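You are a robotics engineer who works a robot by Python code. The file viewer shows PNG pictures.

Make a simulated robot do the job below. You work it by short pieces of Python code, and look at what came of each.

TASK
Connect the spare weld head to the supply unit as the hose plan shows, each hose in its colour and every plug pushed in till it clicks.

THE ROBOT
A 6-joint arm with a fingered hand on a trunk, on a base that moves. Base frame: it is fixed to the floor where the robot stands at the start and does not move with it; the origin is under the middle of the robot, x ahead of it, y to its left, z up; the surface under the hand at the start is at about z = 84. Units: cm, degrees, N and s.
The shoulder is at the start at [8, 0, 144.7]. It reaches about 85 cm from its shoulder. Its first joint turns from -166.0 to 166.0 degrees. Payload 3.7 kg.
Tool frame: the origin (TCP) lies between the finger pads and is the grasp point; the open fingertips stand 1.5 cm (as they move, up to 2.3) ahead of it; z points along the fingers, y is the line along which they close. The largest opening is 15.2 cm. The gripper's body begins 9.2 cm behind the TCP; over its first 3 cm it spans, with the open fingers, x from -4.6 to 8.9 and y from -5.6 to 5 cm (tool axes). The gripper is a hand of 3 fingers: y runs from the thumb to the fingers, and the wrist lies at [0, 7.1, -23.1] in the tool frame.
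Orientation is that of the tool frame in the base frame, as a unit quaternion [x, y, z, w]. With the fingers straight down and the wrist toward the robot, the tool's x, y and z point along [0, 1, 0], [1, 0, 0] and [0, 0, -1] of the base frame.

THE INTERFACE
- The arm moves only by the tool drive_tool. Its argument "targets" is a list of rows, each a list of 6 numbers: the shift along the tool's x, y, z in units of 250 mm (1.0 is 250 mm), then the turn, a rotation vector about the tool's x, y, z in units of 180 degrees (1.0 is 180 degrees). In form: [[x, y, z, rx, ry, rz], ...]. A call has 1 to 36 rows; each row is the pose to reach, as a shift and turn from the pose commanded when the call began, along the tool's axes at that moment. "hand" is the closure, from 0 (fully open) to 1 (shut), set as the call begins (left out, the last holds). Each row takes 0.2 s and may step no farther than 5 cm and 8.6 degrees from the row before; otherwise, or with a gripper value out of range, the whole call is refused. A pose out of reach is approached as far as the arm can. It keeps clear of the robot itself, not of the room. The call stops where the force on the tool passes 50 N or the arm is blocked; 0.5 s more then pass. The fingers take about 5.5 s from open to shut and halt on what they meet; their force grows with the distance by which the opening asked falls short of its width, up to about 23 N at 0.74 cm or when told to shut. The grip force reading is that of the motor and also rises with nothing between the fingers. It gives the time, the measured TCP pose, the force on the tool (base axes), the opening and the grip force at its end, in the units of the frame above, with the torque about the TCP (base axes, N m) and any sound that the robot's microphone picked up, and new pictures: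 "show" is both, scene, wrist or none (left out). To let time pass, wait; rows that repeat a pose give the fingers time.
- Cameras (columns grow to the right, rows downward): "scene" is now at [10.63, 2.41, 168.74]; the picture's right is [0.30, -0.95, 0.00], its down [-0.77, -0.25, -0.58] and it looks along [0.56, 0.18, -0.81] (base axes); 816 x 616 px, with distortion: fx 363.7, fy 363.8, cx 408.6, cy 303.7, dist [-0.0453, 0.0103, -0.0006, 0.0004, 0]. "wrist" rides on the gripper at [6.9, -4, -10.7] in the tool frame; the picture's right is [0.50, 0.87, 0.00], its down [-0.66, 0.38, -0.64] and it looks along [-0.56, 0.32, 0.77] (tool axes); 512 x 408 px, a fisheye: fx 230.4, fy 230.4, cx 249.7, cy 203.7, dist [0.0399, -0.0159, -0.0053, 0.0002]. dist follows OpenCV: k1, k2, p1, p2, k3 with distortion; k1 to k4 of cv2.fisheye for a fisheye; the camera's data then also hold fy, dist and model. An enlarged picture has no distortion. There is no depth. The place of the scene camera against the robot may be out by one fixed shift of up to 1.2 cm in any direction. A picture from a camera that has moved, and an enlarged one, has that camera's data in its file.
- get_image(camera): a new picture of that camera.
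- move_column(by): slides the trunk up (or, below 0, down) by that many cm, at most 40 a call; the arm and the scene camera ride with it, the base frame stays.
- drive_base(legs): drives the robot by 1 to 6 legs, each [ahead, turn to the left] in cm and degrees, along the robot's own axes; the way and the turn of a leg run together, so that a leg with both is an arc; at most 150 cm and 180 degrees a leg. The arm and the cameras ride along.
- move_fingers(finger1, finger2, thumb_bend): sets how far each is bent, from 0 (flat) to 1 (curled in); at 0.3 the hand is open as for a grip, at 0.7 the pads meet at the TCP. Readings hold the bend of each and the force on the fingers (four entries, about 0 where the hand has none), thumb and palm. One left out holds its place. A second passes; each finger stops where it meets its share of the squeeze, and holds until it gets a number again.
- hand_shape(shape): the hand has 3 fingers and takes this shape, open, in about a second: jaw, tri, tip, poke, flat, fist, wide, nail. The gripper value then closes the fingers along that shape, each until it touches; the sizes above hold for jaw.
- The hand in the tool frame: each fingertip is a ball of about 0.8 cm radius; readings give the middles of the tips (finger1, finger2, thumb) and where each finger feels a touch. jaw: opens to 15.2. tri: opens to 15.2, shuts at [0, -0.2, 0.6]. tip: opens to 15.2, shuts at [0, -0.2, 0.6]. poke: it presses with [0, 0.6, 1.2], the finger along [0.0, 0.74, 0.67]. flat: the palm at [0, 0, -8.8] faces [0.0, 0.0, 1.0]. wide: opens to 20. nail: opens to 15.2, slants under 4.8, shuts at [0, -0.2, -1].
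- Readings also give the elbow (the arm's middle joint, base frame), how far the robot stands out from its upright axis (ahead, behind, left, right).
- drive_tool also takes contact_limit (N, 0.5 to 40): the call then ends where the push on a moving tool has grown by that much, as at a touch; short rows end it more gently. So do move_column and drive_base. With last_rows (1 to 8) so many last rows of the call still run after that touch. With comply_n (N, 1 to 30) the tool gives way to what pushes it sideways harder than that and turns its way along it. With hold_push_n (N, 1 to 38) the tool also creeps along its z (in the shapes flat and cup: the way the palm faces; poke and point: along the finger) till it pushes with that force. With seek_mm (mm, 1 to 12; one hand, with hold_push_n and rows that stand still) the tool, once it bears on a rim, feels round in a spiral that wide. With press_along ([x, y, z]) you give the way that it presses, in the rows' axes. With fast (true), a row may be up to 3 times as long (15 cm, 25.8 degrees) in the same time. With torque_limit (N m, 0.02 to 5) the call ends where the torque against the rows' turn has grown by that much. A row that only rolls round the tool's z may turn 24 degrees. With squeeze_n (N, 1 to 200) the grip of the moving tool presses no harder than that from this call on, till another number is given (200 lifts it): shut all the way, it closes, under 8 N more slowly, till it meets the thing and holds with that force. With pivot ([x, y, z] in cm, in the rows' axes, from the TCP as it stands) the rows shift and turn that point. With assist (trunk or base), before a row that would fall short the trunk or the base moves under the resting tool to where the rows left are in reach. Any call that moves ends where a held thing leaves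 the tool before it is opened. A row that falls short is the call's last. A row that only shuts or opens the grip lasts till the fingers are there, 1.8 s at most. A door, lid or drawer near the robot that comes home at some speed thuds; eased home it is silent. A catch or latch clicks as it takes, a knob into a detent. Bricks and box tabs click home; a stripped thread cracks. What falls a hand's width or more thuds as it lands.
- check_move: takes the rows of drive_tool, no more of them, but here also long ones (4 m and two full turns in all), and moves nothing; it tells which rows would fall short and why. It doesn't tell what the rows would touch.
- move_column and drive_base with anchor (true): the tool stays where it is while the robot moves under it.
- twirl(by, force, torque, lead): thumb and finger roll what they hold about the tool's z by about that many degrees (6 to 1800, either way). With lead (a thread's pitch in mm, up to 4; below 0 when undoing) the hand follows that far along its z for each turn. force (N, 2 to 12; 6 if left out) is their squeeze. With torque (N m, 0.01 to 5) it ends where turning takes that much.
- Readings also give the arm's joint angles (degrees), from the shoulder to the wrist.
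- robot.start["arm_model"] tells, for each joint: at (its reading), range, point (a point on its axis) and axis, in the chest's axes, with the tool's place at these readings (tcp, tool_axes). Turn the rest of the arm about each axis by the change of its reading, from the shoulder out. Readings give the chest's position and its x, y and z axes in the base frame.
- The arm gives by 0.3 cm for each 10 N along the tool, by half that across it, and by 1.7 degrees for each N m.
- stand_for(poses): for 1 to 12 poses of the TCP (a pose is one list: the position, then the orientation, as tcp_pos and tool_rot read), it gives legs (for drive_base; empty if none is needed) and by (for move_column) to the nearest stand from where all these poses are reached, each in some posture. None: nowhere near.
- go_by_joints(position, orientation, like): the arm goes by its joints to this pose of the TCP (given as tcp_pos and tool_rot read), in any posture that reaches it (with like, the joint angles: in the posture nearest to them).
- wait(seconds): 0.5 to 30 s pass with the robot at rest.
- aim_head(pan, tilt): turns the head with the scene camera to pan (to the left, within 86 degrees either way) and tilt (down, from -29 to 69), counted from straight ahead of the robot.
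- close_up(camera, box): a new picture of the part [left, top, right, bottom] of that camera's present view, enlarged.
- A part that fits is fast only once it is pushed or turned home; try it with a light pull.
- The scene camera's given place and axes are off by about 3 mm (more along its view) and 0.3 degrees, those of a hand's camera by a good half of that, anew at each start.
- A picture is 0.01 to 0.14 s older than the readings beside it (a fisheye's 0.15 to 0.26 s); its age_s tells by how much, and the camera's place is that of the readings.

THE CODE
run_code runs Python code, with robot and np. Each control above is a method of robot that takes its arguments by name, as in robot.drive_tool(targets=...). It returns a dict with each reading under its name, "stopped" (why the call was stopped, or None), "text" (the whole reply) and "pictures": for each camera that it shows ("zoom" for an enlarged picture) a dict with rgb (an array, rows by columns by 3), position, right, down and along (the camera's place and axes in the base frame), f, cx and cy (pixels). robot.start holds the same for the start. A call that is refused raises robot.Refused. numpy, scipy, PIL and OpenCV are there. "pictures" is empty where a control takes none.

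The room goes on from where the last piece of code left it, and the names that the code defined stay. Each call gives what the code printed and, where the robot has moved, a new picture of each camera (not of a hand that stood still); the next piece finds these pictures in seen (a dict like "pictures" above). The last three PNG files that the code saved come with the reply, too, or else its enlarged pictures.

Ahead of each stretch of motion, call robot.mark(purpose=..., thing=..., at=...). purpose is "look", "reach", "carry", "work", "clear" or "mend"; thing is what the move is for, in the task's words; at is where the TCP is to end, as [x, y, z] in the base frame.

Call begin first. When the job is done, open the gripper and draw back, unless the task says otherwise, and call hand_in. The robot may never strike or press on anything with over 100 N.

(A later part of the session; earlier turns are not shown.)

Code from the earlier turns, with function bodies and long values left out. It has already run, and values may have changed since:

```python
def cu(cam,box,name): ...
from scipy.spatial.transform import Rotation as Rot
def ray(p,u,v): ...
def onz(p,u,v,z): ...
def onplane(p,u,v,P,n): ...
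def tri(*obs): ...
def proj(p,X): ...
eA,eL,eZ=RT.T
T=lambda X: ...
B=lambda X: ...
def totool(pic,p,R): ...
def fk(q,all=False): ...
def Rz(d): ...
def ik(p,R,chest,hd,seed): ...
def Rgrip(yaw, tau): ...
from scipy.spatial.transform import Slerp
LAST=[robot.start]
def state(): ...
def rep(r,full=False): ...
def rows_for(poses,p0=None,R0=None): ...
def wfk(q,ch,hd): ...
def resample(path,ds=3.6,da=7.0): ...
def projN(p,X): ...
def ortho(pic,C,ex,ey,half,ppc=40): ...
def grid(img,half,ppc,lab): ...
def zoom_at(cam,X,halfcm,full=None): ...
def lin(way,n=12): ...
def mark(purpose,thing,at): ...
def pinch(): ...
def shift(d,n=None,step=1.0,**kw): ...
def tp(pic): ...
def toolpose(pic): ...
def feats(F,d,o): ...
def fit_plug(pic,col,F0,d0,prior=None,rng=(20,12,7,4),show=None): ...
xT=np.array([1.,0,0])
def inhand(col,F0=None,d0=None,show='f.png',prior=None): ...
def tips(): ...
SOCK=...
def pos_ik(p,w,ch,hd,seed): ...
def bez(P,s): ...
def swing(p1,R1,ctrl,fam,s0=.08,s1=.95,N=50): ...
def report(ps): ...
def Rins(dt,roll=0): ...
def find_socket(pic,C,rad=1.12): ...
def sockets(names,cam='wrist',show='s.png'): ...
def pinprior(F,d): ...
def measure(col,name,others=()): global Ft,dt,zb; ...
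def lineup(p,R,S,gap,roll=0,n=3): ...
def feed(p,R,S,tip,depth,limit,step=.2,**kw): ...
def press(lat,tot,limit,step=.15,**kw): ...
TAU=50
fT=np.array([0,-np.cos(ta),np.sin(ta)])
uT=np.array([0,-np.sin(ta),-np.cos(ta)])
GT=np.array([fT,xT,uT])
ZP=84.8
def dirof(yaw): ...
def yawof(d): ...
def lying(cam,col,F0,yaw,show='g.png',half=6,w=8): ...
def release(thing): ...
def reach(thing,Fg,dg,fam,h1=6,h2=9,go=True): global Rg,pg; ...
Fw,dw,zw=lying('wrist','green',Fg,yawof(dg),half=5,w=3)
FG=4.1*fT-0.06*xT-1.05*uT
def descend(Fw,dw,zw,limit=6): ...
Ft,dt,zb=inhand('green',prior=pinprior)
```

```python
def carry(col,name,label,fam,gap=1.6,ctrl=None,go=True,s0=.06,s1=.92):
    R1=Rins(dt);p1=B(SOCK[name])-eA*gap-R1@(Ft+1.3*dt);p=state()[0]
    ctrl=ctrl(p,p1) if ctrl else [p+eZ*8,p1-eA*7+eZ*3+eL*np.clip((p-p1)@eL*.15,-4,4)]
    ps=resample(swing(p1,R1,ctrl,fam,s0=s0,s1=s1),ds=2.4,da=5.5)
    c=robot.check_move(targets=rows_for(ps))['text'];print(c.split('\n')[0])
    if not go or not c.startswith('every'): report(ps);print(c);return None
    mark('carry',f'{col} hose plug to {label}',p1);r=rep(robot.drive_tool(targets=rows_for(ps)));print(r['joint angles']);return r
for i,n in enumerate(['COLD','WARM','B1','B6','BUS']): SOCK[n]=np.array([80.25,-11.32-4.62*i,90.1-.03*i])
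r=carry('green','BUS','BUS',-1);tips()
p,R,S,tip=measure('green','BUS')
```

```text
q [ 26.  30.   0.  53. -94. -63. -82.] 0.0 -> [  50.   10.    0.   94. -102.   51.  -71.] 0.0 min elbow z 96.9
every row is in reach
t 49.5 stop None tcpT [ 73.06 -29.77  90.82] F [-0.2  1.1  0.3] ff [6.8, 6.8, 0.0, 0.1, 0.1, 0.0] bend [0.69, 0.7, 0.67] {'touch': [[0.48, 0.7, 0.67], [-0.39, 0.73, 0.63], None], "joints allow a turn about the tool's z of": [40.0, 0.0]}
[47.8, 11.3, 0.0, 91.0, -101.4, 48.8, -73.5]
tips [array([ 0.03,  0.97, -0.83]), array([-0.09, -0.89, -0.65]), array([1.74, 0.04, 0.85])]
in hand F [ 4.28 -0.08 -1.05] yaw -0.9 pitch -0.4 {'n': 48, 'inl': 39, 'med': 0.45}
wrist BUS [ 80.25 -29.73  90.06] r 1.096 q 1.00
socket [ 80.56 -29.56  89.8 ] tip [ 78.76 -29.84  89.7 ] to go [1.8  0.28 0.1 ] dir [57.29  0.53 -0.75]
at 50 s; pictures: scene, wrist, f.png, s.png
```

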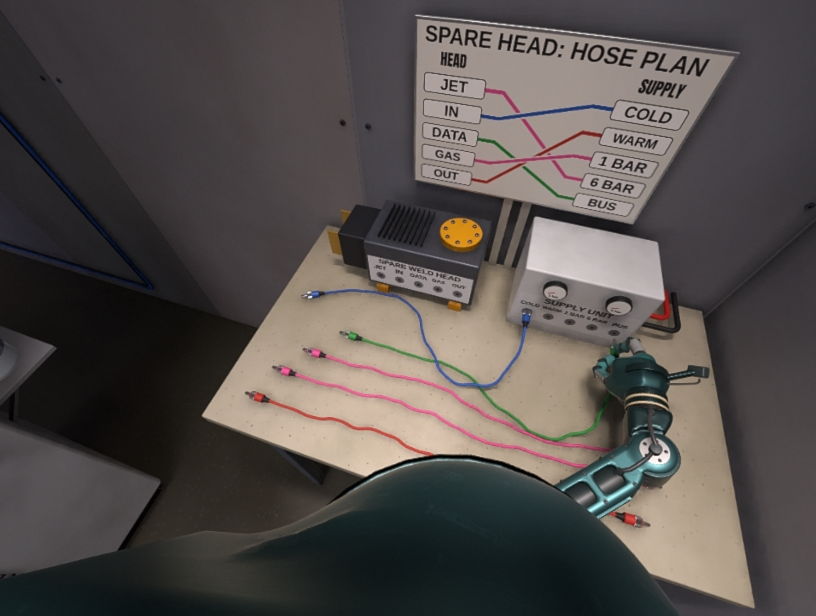

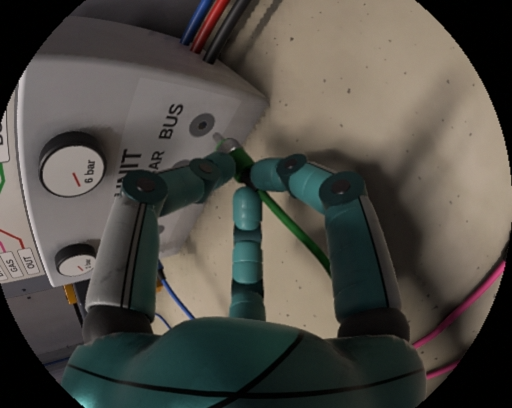

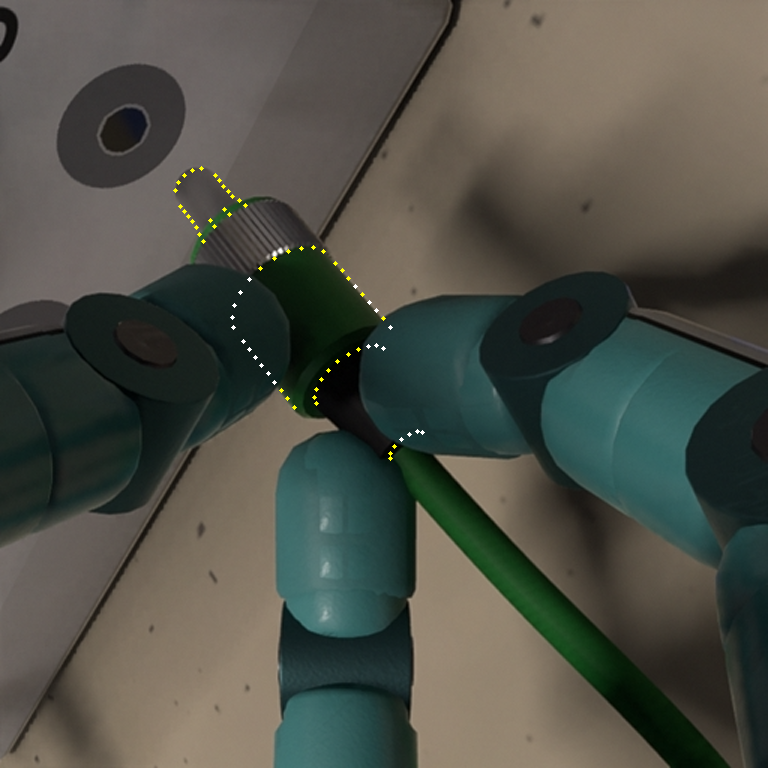

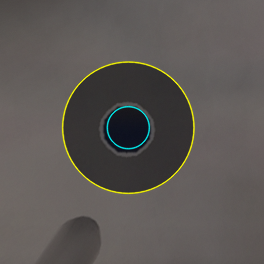

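```python
def feed(p,R,S,tip,depth,limit):
    e=S-tip;a=e@eA;lat=e-eA*a
    xs=list(np.linspace(0,max(a-.3,.1),max(2,int(np.ceil((a-.3)/.45)))+1)[1:]);xs+=list(np.arange(xs[-1]+.2,a+depth+.1,.2))
    ps=[(p+lat*min(1,(i+1)/2+.1)+eA*x,R) for i,x in enumerate(xs)]
    return rep(robot.drive_tool(targets=rows_for(ps,p,R),contact_limit=limit))
mark('work','green hose plug into BUS',S-R@Ft)
r=feed(p,R,S,tip,.8,4);tips()
p,R,S,tip=measure('green','BUS')
```

```text
t 51.8 stop stopped in row 9: the force on the tool changed by as much as was asked; the commanded pose now lies on the row's line, as far along as the tool got tcpT [ 75.21 -29.82  91.05] F [ 2.03 -0.17  0.5 ] ff [6.9, 6.6, 0.0, 0.0, 0.1, 0.1] bend [0.69, 0.7, 0.67] {'touch': [[0.49, 0.69, 0.67], [-0.38, 0.76, 0.59], None], "joints allow a turn about the tool's z of": [30.0, -10.0], 'stopped in row 9': "the force on the tool changed by as much as was asked; the commanded pose now lies on the row's line, as far along as the tool got"}
tips [array([ 0.03,  0.97, -0.83]), array([-0.09, -0.89, -0.65]), array([1.74, 0.04, 0.85])]
in hand F [ 4.2  -0.09 -0.95] yaw -1.0 pitch -1.2 {'n': 47, 'inl': 25, 'med': 0.94}
wrist BUS [ 80.25 -29.74  89.9 ] r 1.127 q 0.78
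socket [ 80.2  -29.77  89.95] tip [ 80.64 -29.73  89.95] to go [-0.44 -0.04 -0.  ] dir [57.28  0.49 -1.41]
at 52 s; pictures: scene, wrist, f.png, s.png
```

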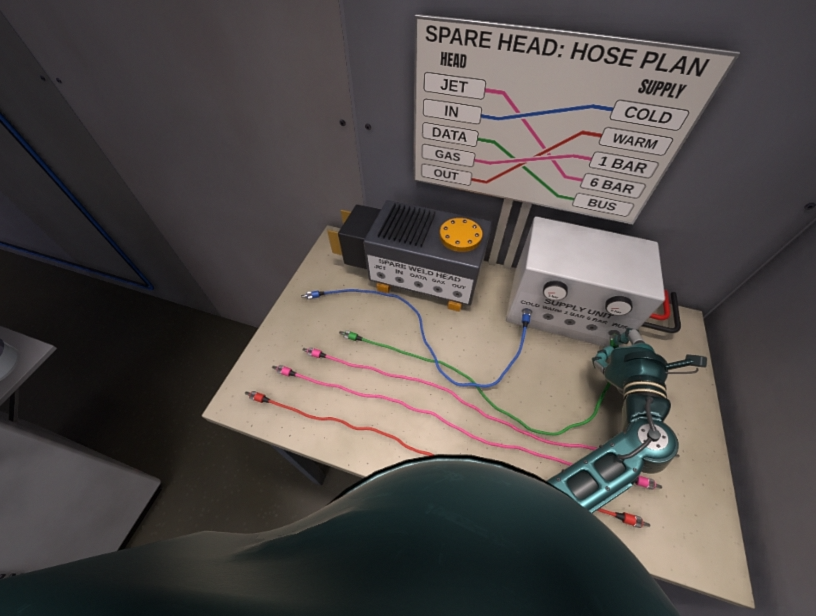

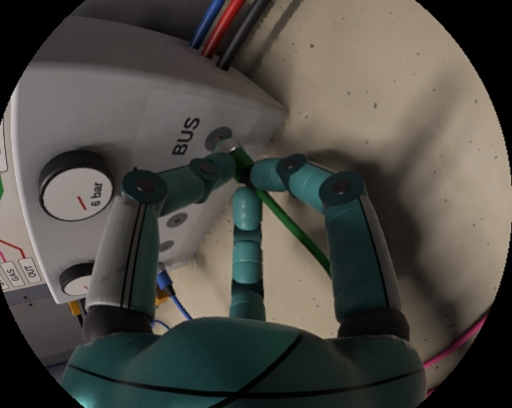

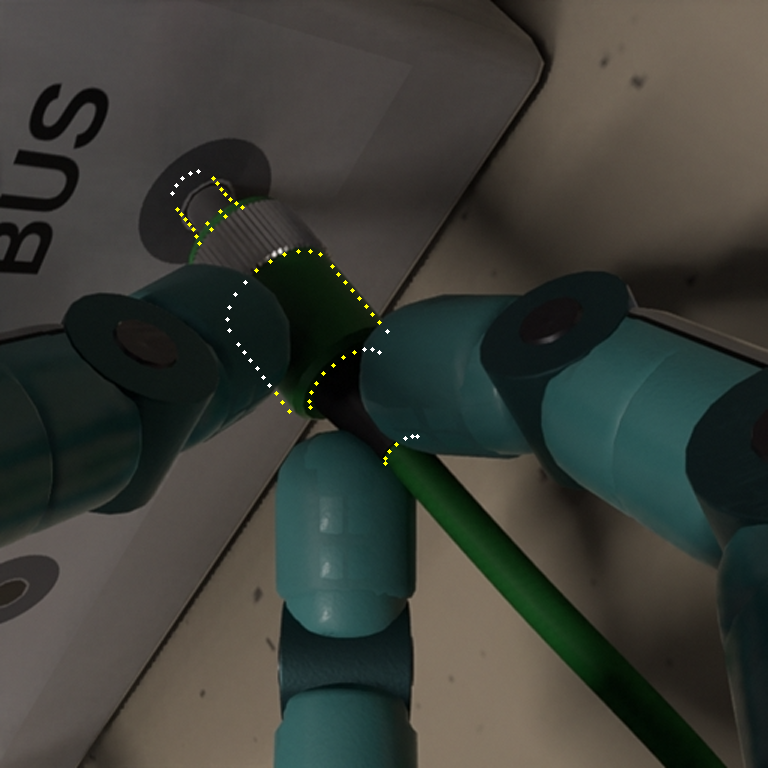

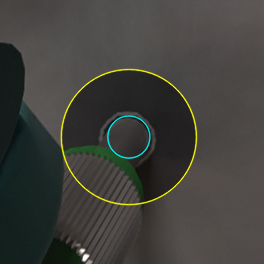

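```python
def home(lat,tot=1.8):
    r=press(lat,tot,21,step=.2);fa=T(r['wrist_force'])[0];print('HEARD',r.get('heard'),'push',round(fa,1))
    if r.get('heard'):
        p,R=state()[:2];b=max(0,-fa)*.052+.2
        r=rep(robot.drive_tool(targets=rows_for([(p-eA*b*x,R) for x in(.45,.85,1,1,1)])));print('PULL',T(r['mean force']))
    return r
r=home(-eZ*.05)
p,R,S,tip=measure('green','BUS')
```

```text
t 54.0 stop None tcpT [ 76.11 -29.67  91.03] F [-15.05  -0.26   0.2 ] ff [8.4, 9.5, 0.0, 0.0, 0.1, 0.0] bend [0.69, 0.7, 0.67] {'touch': [[0.53, 0.7, 0.66], [-0.41, 0.61, 0.52], None], "joints allow a turn about the tool's z of": [30.0, -10.0], 'heard': 'snap'}
HEARD snap push -15.1
t 55.0 stop None tcpT [ 76.09 -29.67  90.99] F [ 2.09 -0.7   2.  ] ff [7.7, 7.6, 0.0, 0.0, 0.0, 0.1] bend [0.69, 0.7, 0.67] {'mean force': [1.76, 0.03, 1.5], 'touch': [[0.5, 0.68, 0.63], [-0.43, 0.66, 0.63], None], "joints allow a turn about the tool's z of": [30.0, -10.0]}
PULL [ 1.7  -0.46  1.5 ]
in hand F [ 4.2  -0.16 -1.02] yaw -2.0 pitch 1.0 {'n': 36, 'inl': 25, 'med': 0.6}
wrist BUS [ 80.25 -29.6   89.82] r 1.134 q 0.59
socket [ 80.15 -29.67  89.94] tip [ 81.61 -29.47  89.87] to go [-1.46 -0.21  0.07] dir [57.27  1.65  0.72]
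at 55 s; pictures: scene, wrist, f.png, s.png
```

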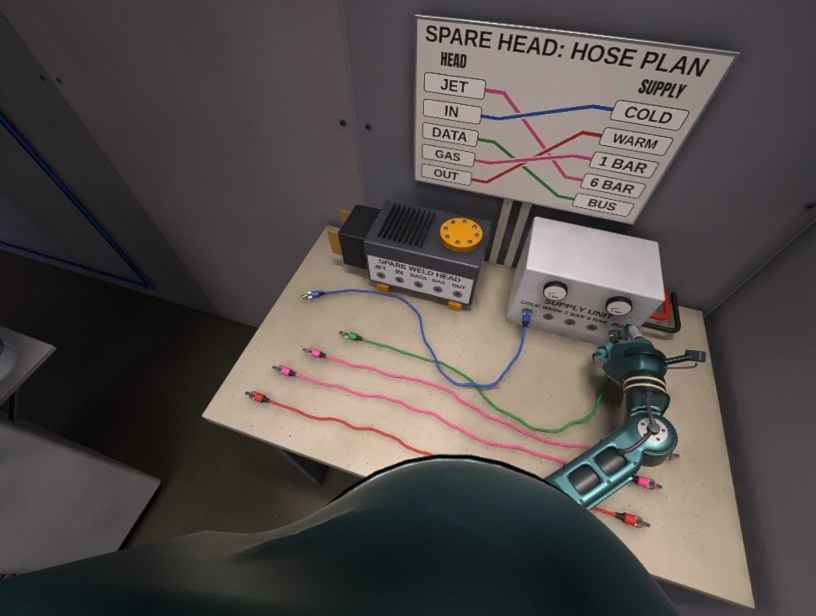

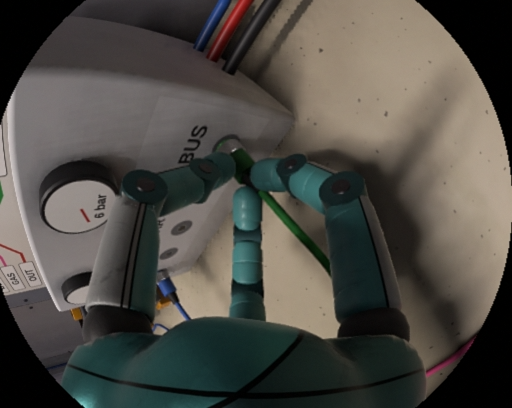

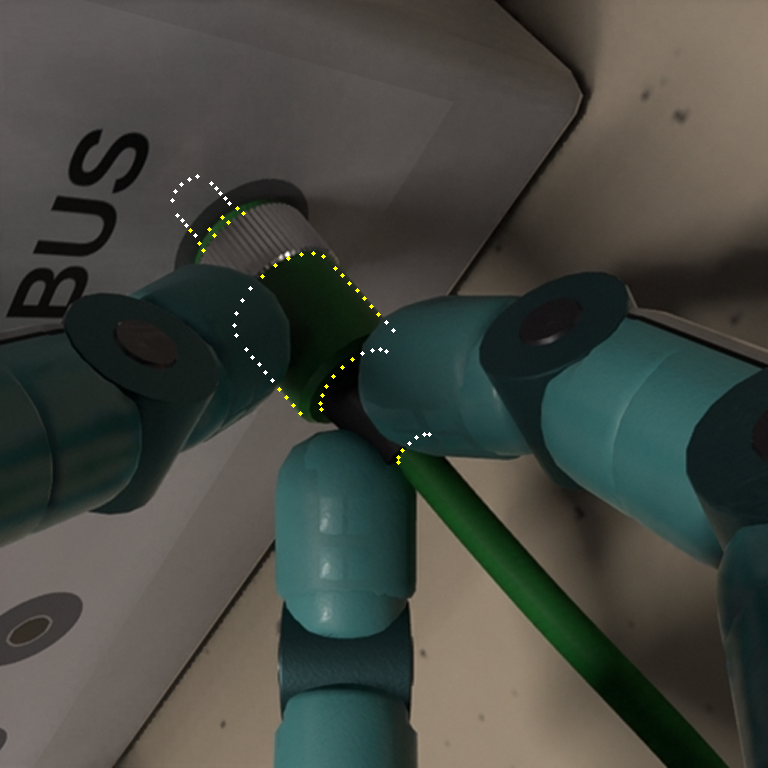

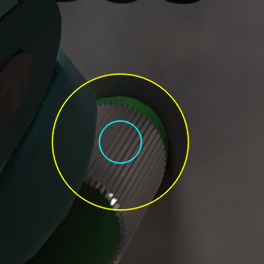

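```python
release('green hose plug in BUS')
Fg=B([58.85,-43.15,ZP]);dg=dirof(-90)
reach('far pink hose, right plug',Fg,dg,-1,h1=4,h2=6)
ZP=84.85
Fw,dw,zw=lying('wrist','pink',Fg,yawof(dg),half=5,w=8)
p,R=toolpose(zw);print(T(p),GT@R.T@(Fw-p),GT@R.T@dw)
```

```text
t 56.7 stop None tcpT [ 75.23 -29.39  93.78] F [-0.25  0.59 -0.9 ] ff [0.1, 0.1, 0.1, 0.0, 0.0, 0.0] bend [0.64, 0.64, 0.64] {"joints allow a turn about the tool's z of": [40.0, -10.0]}
q [  45.   14.    0.   95. -108.   48.  -64.] 0.0 -> [  21.    9.    0.   92.  -86.  -69. -102.] 0.0 min elbow z 96.7
every row is in reach
t 60.3 stop None tcpT [ 58.73 -39.58  88.21] F [-0.37 -0.21  0.5 ] ff [0.1, 0.0, 0.1, 0.0, 0.1, 0.0] bend [0.64, 0.64, 0.64] {"joints allow a turn about the tool's z of": [90.0, -50.0]}
[24.2, 9.3, 0.0, 87.9, -86.5, -65.9, -98.3]
wrist pink F [ 59.19 -42.55  84.79] yaw -78.6 pitch -0.7 {'n': 49, 'inl': 38, 'med': 0.47}
[ 58.91 -39.53  88.28] [ 3.04 -0.29 -3.47] [ 0.98 -0.2  -0.01]
at 60 s; pictures: scene, wrist, g.png
```

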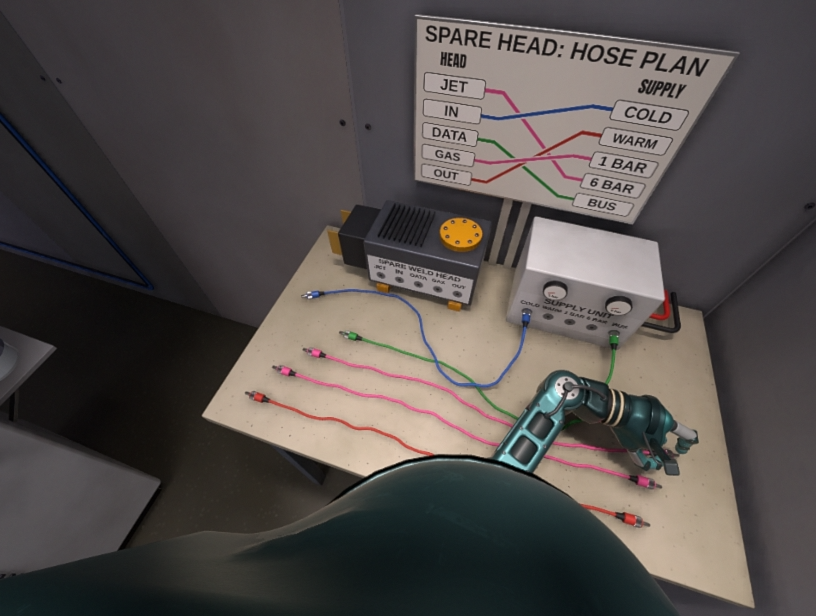

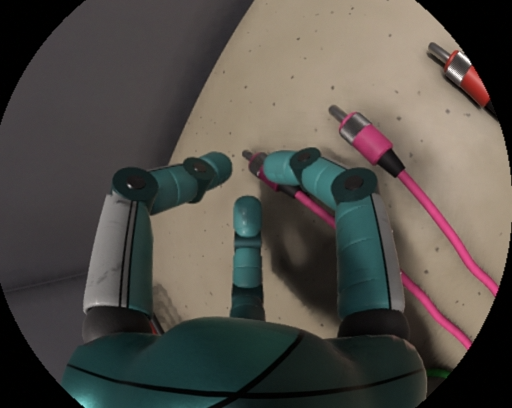

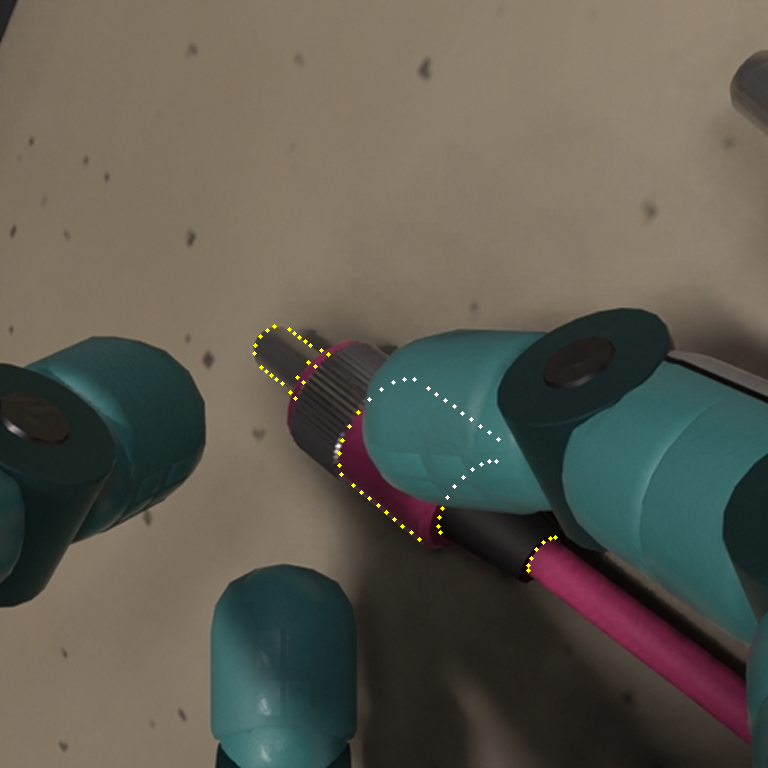

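```python
def grip(col):
    global Ft,dt,zb
    r=descend(Fw,dw,zw,12);tips()
    Ft,dt,zb=inhand(col,FG,fT,prior=lambda F,d:np.array([(uT@F+1.1)*15,(uT@d)*20]));g=GT@Ft
    if abs(g[0]-4.1)>.3 or abs(g[1]-4*(xT@dt))>.35: print('OFF');return False
    r=rep(robot.move_fingers(finger1=0.76,finger2=0.76,thumb_bend=0.672));tips()
    Ft,dt,zb=inhand(col,prior=pinprior);return True
grip('pink')
```

```text
t 62.2 stop None tcpT [ 58.2  -38.37  86.05] F [-0.36  0.21  5.9 ] ff [2.5, 2.9, 0.1, 0.0, 0.1, 0.0] bend [0.65, 0.65, 0.64] {'touch': [[1.92, 1.7, 1.09], [-1.9, 1.78, 1.07], None], "joints allow a turn about the tool's z of": [300.0, -40.0]}
tips [array([-0.12,  1.49, -1.1 ]), array([-0.12, -1.62, -1.02]), array([ 1.66, -0.03,  1.04])]
in hand F [ 4.04 -0.09 -1.12] yaw 0.5 pitch -0.5 {'n': 64, 'inl': 40, 'med': 0.74}
t 63.1 stop None tcpT [ 58.17 -38.33  85.79] F [-0.22 -0.04  0.2 ] ff [4.2, 4.1, 0.0, 0.0, 2.4, 0.0] bend [0.69, 0.69, 0.68] {'mean force': [-0.25, 0.22, 1.98], 'touch': [[0.47, 0.72, 0.48], [-0.52, 0.59, 0.5], [-0.08, -0.91, 1.12]]}
tips [array([-0.06,  0.99, -0.8 ]), array([-0.1 , -1.01, -0.69]), array([ 1.31, -0.04,  0.63])]
in hand F [ 4.15 -0.02 -0.79] yaw 0.1 pitch -1.1 {'n': 55, 'inl': 36, 'med': 0.54}
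at 63 s; pictures: scene, wrist, f.png
```

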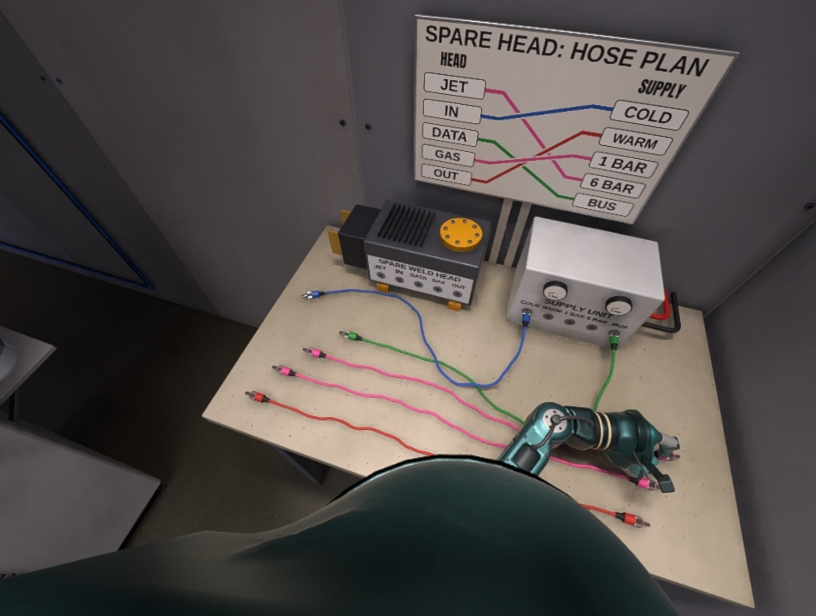

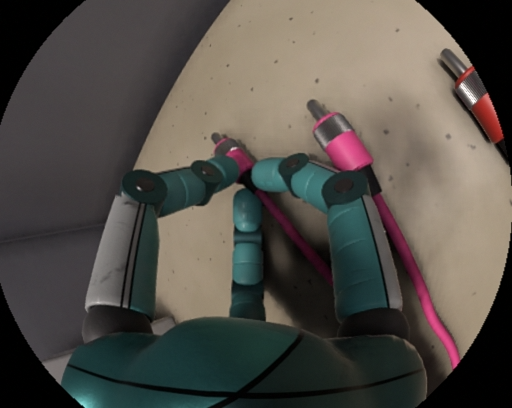

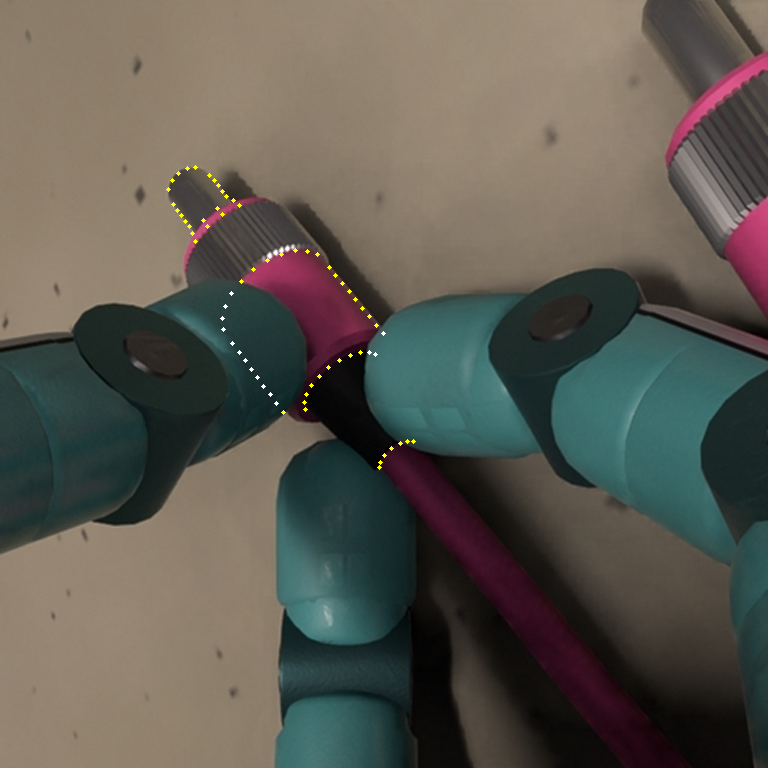

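```python
r=rep(robot.move_fingers(thumb_bend=0.66));tips()
Ft,dt,zb=inhand('pink',prior=pinprior)
if min(r['finger forces'][:2])>6:
    r=carry('pink','B6','6 BAR',-1,ctrl=lambda p,p1:[p+eZ*10+eL*2,p1-eA*9+eZ*5]);tips()
    p,R,S,tip=measure('pink','B6')
```

```text
t 64.1 stop None tcpT [ 58.18 -38.33  85.78] F [0.15 0.16 0.  ] ff [4.7, 4.7, 0.0, 0.1, 0.0, 0.1] bend [0.69, 0.69, 0.65] {'mean force': [0.01, -0.01, 0.41], 'touch': [[0.49, 0.62, 0.52], [-0.57, 0.62, 0.47], None]}
tips [array([-0.06,  0.99, -0.8 ]), array([-0.1 , -1.01, -0.69]), array([1.59, 0.  , 1.  ])]
in hand F [ 4.18 -0.04 -0.85] yaw -0.2 pitch -0.6 {'n': 58, 'inl': 39, 'med': 0.54}
at 64 s; pictures: scene, wrist, f.png
```

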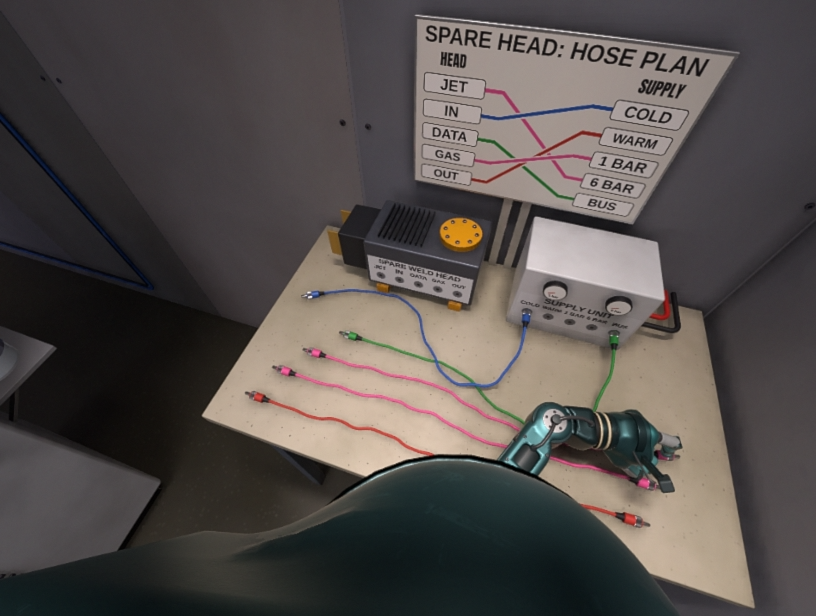

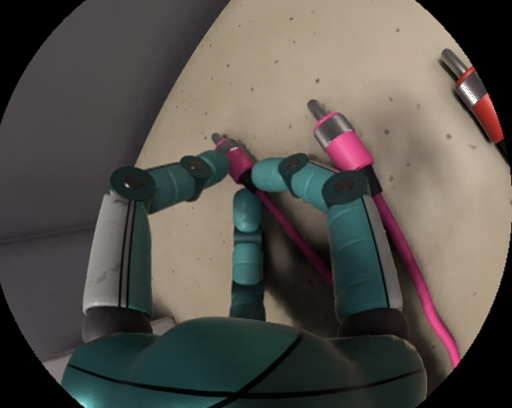

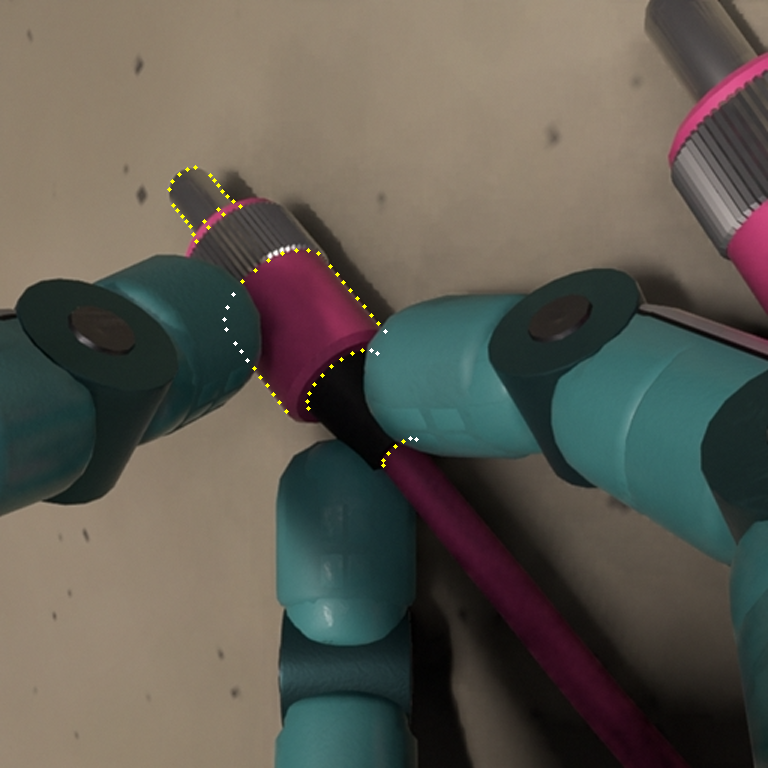

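```python
r=rep(robot.move_fingers(finger1=0.78,finger2=0.78));tips()
Ft,dt,zb=inhand('pink',prior=pinprior)
if min(r['finger forces'][:2])>6:
    r=carry('pink','B6','6 BAR',-1,ctrl=lambda p,p1:[p+eZ*10+eL*2,p1-eA*9+eZ*5]);tips()
    p,R,S,tip=measure('pink','B6')
```

```text
t 64.9 stop None tcpT [ 58.19 -38.33  85.78] F [ 0.51 -0.77  0.1 ] ff [9.3, 9.5, 0.0, 0.0, 0.0, 0.0] bend [0.7, 0.7, 0.65] {'mean force': [0.35, -0.03, -0.05], 'touch': [[0.5, 0.56, 0.49], [-0.47, 0.58, 0.46], None]}
tips [array([-0.1 ,  1.  , -0.68]), array([-0.08, -1.01, -0.74]), array([1.59, 0.  , 1.  ])]
in hand F [ 4.16 -0.03 -0.81] yaw -0.0 pitch -0.9 {'n': 52, 'inl': 39, 'med': 0.61}
q [ 26.   1.   0.  96. -85. -53. -99.] 0.0 -> [  46.    4.    0.  102. -104.   47.  -69.] 0.0 min elbow z 96.7
every row is in reach
t 69.1 stop None tcpT [ 73.2  -25.35  90.8 ] F [-0.22 -0.77  0.  ] ff [8.9, 9.2, 0.0, 0.1, 0.1, 0.0] bend [0.69, 0.7, 0.65] {'touch': [[0.51, 0.62, 0.46], [-0.42, 0.68, 0.46], None], "joints allow a turn about the tool's z of": [30.0, -10.0]}
[43.0, 5.7, 0.0, 97.4, -102.4, 44.6, -71.8]
tips [array([-0.1 ,  1.  , -0.68]), array([-0.08, -1.01, -0.74]), array([1.59, 0.  , 1.  ])]
in hand F [ 4.17  0.01 -0.66] yaw 0.5 pitch 1.7 {'n': 53, 'inl': 38, 'med': 0.39}
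wrist B6 [ 80.25 -25.26  90.07] r 1.096 q 1.00
socket [ 80.55 -25.1   89.82] tip [ 78.65 -25.32  90.29] to go [ 1.9   0.22 -0.47] dir [57.25 -0.27  2.42]
at 69 s; pictures: scene, wrist, f.png, s.png
```

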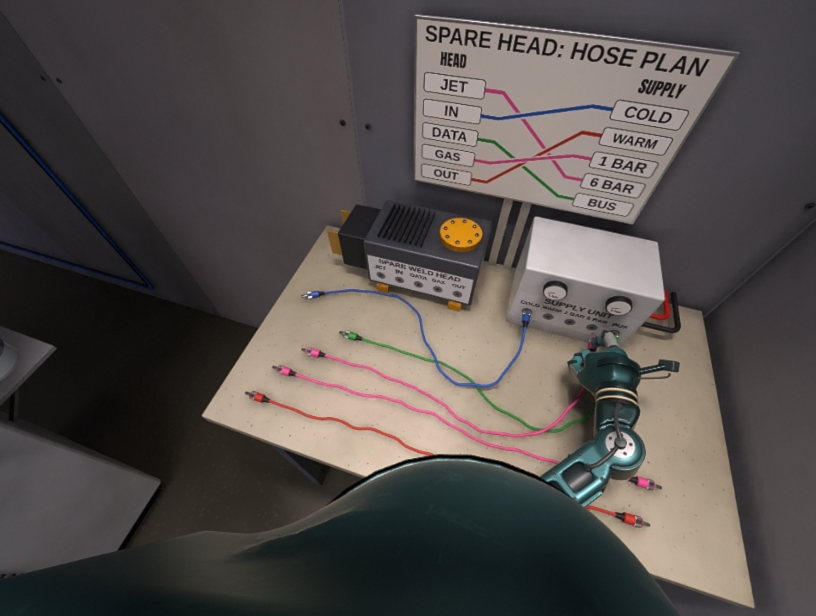

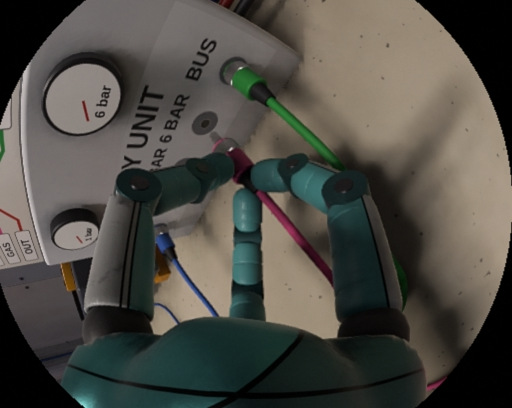

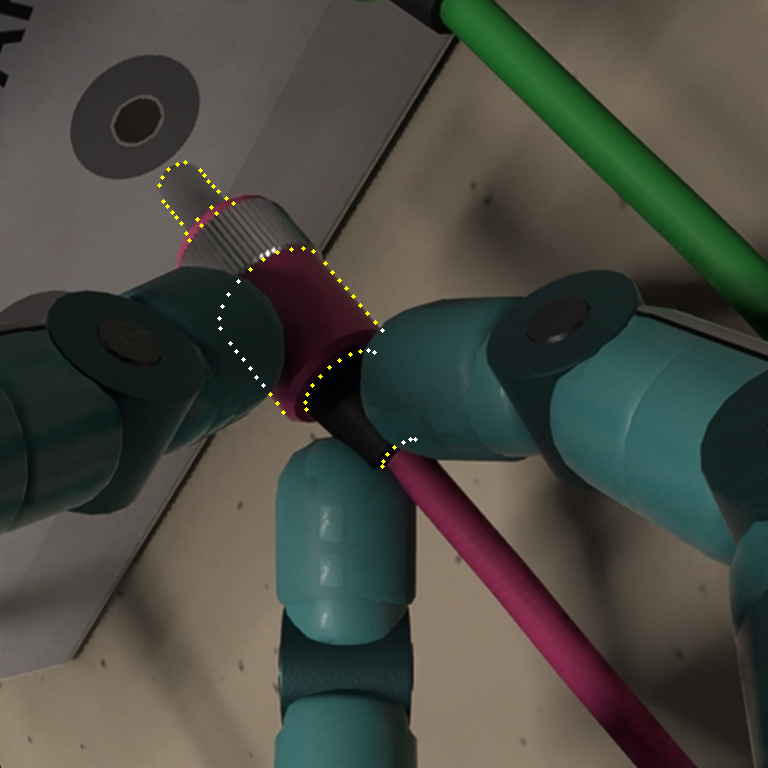

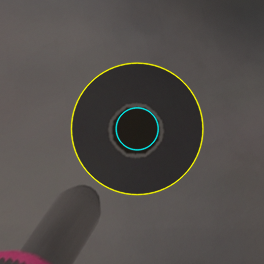

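```python
RS=1.115
def feed(p,R,S,tip,depth,limit):
    e=S-tip;a=e@eA;lat=e-eA*a;tt=Ft+1.3*dt;sl=Slerp([0,1],Rot.from_matrix([R,Rins(dt)]))
    xs=list(np.linspace(0,max(a-.3,.1),max(2,int(np.ceil((a-.3)/.45)))+1)[1:]);xs+=list(np.arange(xs[-1]+.2,a+depth+.1,.2));ps=[]
    for i,x in enumerate(xs):
        u=min(1,(i+1)/2+.1);Ri=sl(u*.8).as_matrix();ps.append((tip+lat*u+eA*x-Ri@tt,Ri))
    return rep(robot.drive_tool(targets=rows_for(ps,p,R),contact_limit=limit))
def insert(col,name,label,others=()):
    p,R,S,tip=measure(col,name,others);d0=dt.copy()
    mark('work',f'{col} hose plug into {label}',S-R@Ft)
    feed(p,R,S,tip,.7,4)
    p,R,S,tip=measure(col,name,others);e=T(S-tip);dd=T(R@dt)
    if e[0]<-.25 and np.hypot(e[1],e[2])<.25 and np.hypot(dd[1],dd[2])<.1:
        ch=T(R@(dt-d0))*3;r=home(eL*ch[1]+eZ*ch[2],1.4+e[0]+.85)
        measure(col,name,others);return r
    print('NOT PRESSED')
r=insert('pink','B6','6 BAR')
```

```text
in hand F [ 4.18  0.01 -0.66] yaw 0.5 pitch 1.7 {'n': 53, 'inl': 39, 'med': 0.57}
wrist B6 [ 80.25 -25.26  90.07] r 1.097 q 1.00
socket [ 80.46 -25.14  89.89] tip [ 78.65 -25.31  90.29] to go [ 1.81  0.17 -0.4 ] dir [57.25 -0.24  2.45]
t 71.4 stop stopped in row 9: the force on the tool changed by as much as was asked; the commanded pose now lies on the row's line, as far along as the tool got tcpT [ 75.29 -25.04  90.66] F [ 1.46 -0.   -0.3 ] ff [9.0, 9.3, 0.0, 0.0, 0.0, 0.0] bend [0.7, 0.7, 0.65] {'touch': [[0.46, 0.59, 0.45], [-0.42, 0.53, 0.38], None], "joints allow a turn about the tool's z of": [20.0, -10.0], 'stopped in row 9': "the force on the tool changed by as much as was asked; the commanded pose now lies on the row's line, as far along as the tool got"}
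in hand F [ 4.14  0.01 -0.62] yaw 0.5 pitch 1.4 {'n': 48, 'inl': 29, 'med': 0.76}
wrist B6 [ 80.25 -25.08  89.91] r 1.138 q 0.79
socket [ 80.04 -25.22  90.12] tip [ 80.63 -25.17  90.03] to go [-0.59 -0.05  0.1 ] dir [57.3  -0.26  0.63]
t 73.6 stop None tcpT [ 76.29 -25.07  90.71] F [-11.14   1.43  -1.  ] ff [10.0, 11.6, 0.0, 0.0, 0.4, 0.1] bend [0.7, 0.7, 0.65] {'touch': [[0.53, 0.62, 0.38], [-0.32, 0.65, 0.41], [-0.13, -1.24, 1.23]], "joints allow a turn about the tool's z of": [20.0, -20.0], 'heard': 'snap'}
HEARD snap push -11.1
t 74.7 stop None tcpT [ 76.05 -25.07  90.53] F [ 3.46 -0.99  1.7 ] ff [9.3, 9.1, 0.0, 0.0, 0.5, 0.0] bend [0.7, 0.7, 0.65] {'mean force': [1.33, 0.34, 1.93], 'touch': [[0.56, 0.58, 0.46], [-0.36, 0.61, 0.45], [-0.13, -1.31, 1.24]], "joints allow a turn about the tool's z of": [20.0, -10.0]}
PULL [ 1.37 -0.04  1.93]
in hand F [ 4.14  0.01 -0.53] yaw 0.5 pitch 2.8 {'n': 41, 'inl': 31, 'med': 0.43}
wrist B6 [ 80.25 -25.09  89.83] r 1.128 q 0.62
socket [ 80.14 -25.16  89.96] tip [ 81.54 -25.13  89.95] to go [-1.4  -0.04  0.01] dir [57.27 -0.37  1.71]
at 75 s; pictures: scene, wrist, f.png, s.png
```

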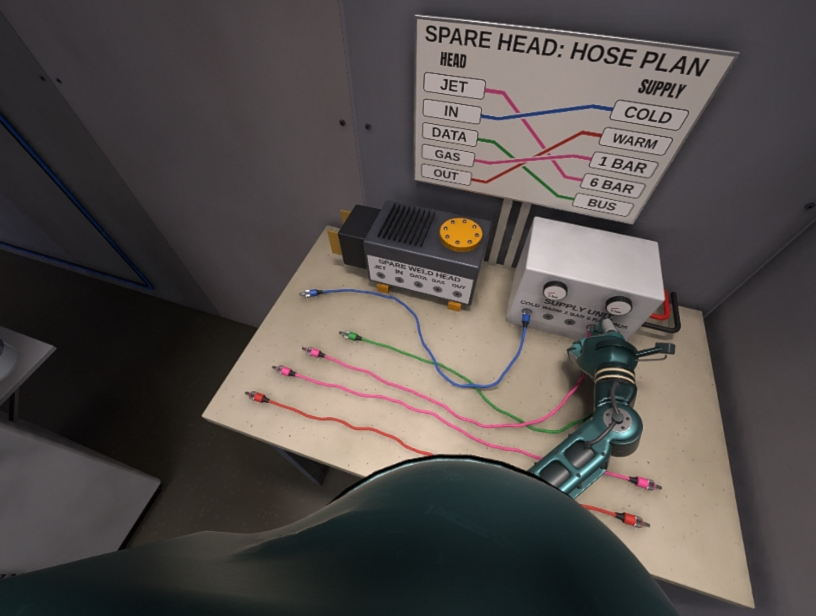

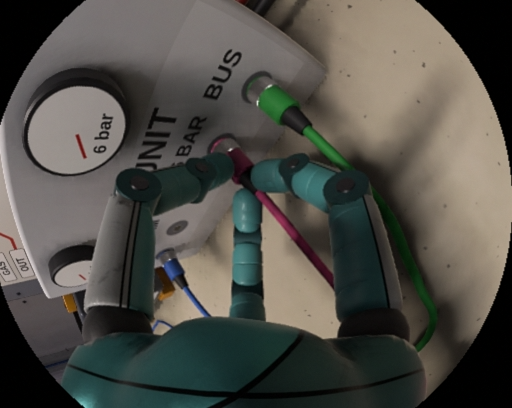

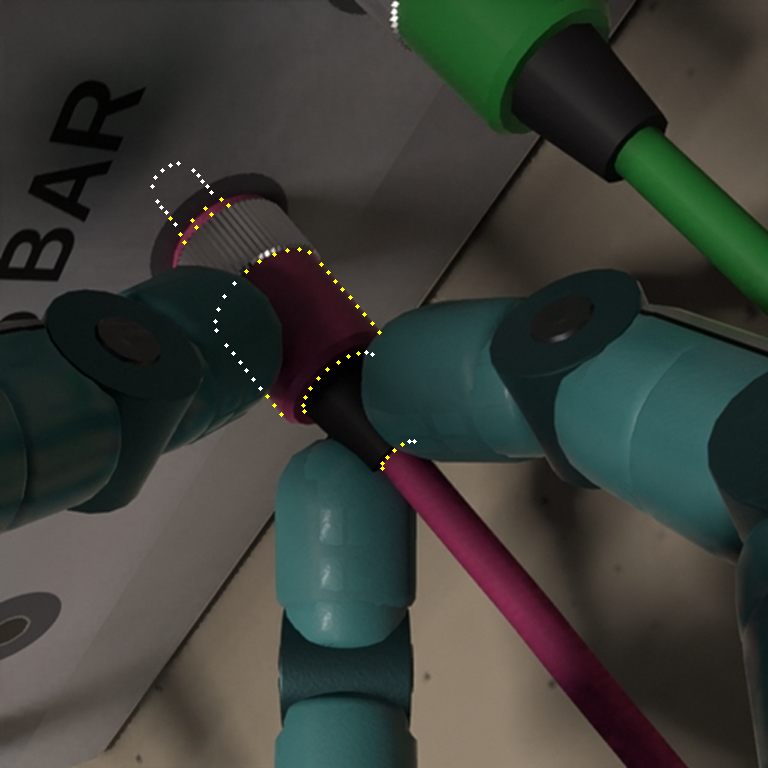

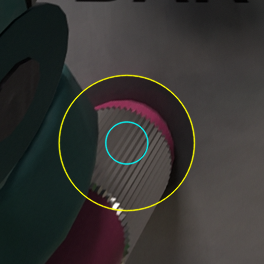

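```python
def home(lat,tot=1.8):
    r=press(lat,tot,21,step=.2);fa=T(r['wrist_force'])[0];print('HEARD',r.get('heard'),'push',round(fa,1))
    if r.get('heard'):
        p,R=state()[:2];b=max(0,-fa)*.052+.32
        r=rep(robot.drive_tool(targets=rows_for([(p-eA*b*x,R) for x in(.45,.85,1,1,1)])));print('PULL',T(r['mean force']))
    return r
def rep(r,full=False):
    LAST[0]=r
    if full: print(r['text']);return r
    print('t',r['time'],'stop',(r['stopped'] or '')[:50],'tcpT',T(r['tcp_pos']),'F',T(r['wrist_force']),'ff',r['finger forces'],'heard',r.get('heard'))
    return r
def grip(col):
    global Ft,dt,zb
    r=descend(Fw,dw,zw,12);tips()
    Ft,dt,zb=inhand(col,FG,fT,prior=lambda F,d:np.array([(uT@F+1.1)*15,(uT@d)*20]));g=GT@Ft
    if abs(g[0]-4.1)>.3 or abs(g[1]-4*(xT@dt))>.35: print('OFF');return False
    r=rep(robot.move_fingers(finger1=0.78,finger2=0.78,thumb_bend=0.655));tips()
    if min(r['finger forces'][:2])<6: r=rep(robot.move_fingers(finger1=0.785,finger2=0.785));tips()
    Ft,dt,zb=inhand(col,prior=pinprior);return min(r['finger forces'][:2])>6
Fg,dg,_=lying('scene','pink',B([52.65,-38.9,ZP]),-90)
release('pink hose plug in 6 BAR')
reach('near pink hose, right plug',Fg,dg,-1,h1=4,h2=6)
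Fw,dw,zw=lying('wrist','pink',Fg,yawof(dg),half=5,w=8)
if np.linalg.norm(Fw-Fg)<.7: ok=grip('pink')
```

```text
scene pink F [ 52.43 -38.77  84.84] yaw -89.8 pitch -0.2 {'n': 70, 'inl': 53, 'med': 0.52}
t 76.1 stop  tcpT [ 75.44 -24.98  93.33] F [-0.84  0.34  0.7 ] ff [0.0, 0.0, 0.1, 0.0, 0.0, 0.0] heard None
q [  40.    9.    0.  101. -114.   45.  -59.] 0.0 -> [  18.   -4.    0.  107.  -86.  -73. -104.] 0.0 min elbow z 96.6
every row is in reach
t 79.8 stop  tcpT [ 52.23 -34.81  88.14] F [-0.03 -0.1   0.2 ] ff [0.0, 0.0, 0.1, 0.1, 0.1, 0.1] heard None
[21.1, -4.1, 0.0, 103.9, -85.8, -68.6, -100.8]
wrist pink F [ 52.58 -38.8   84.79] yaw -89.1 pitch -0.4 {'n': 55, 'inl': 45, 'med': 0.38}
t 81.3 stop  tcpT [ 52.49 -34.78  86.01] F [ 0.38 -0.11  2.2 ] ff [1.5, 1.4, 0.1, 0.0, 0.1, 0.0] heard None
tips [array([-0.23,  1.64, -1.19]), array([-0.3 , -1.65, -1.14]), array([1.77, 0.01, 1.01])]
in hand F [ 3.75  0.04 -1.13] yaw -0.3 pitch -1.5 {'n': 67, 'inl': 35, 'med': 0.78}
OFF
at 81 s; pictures: scene, wrist, g.png, f.png
```

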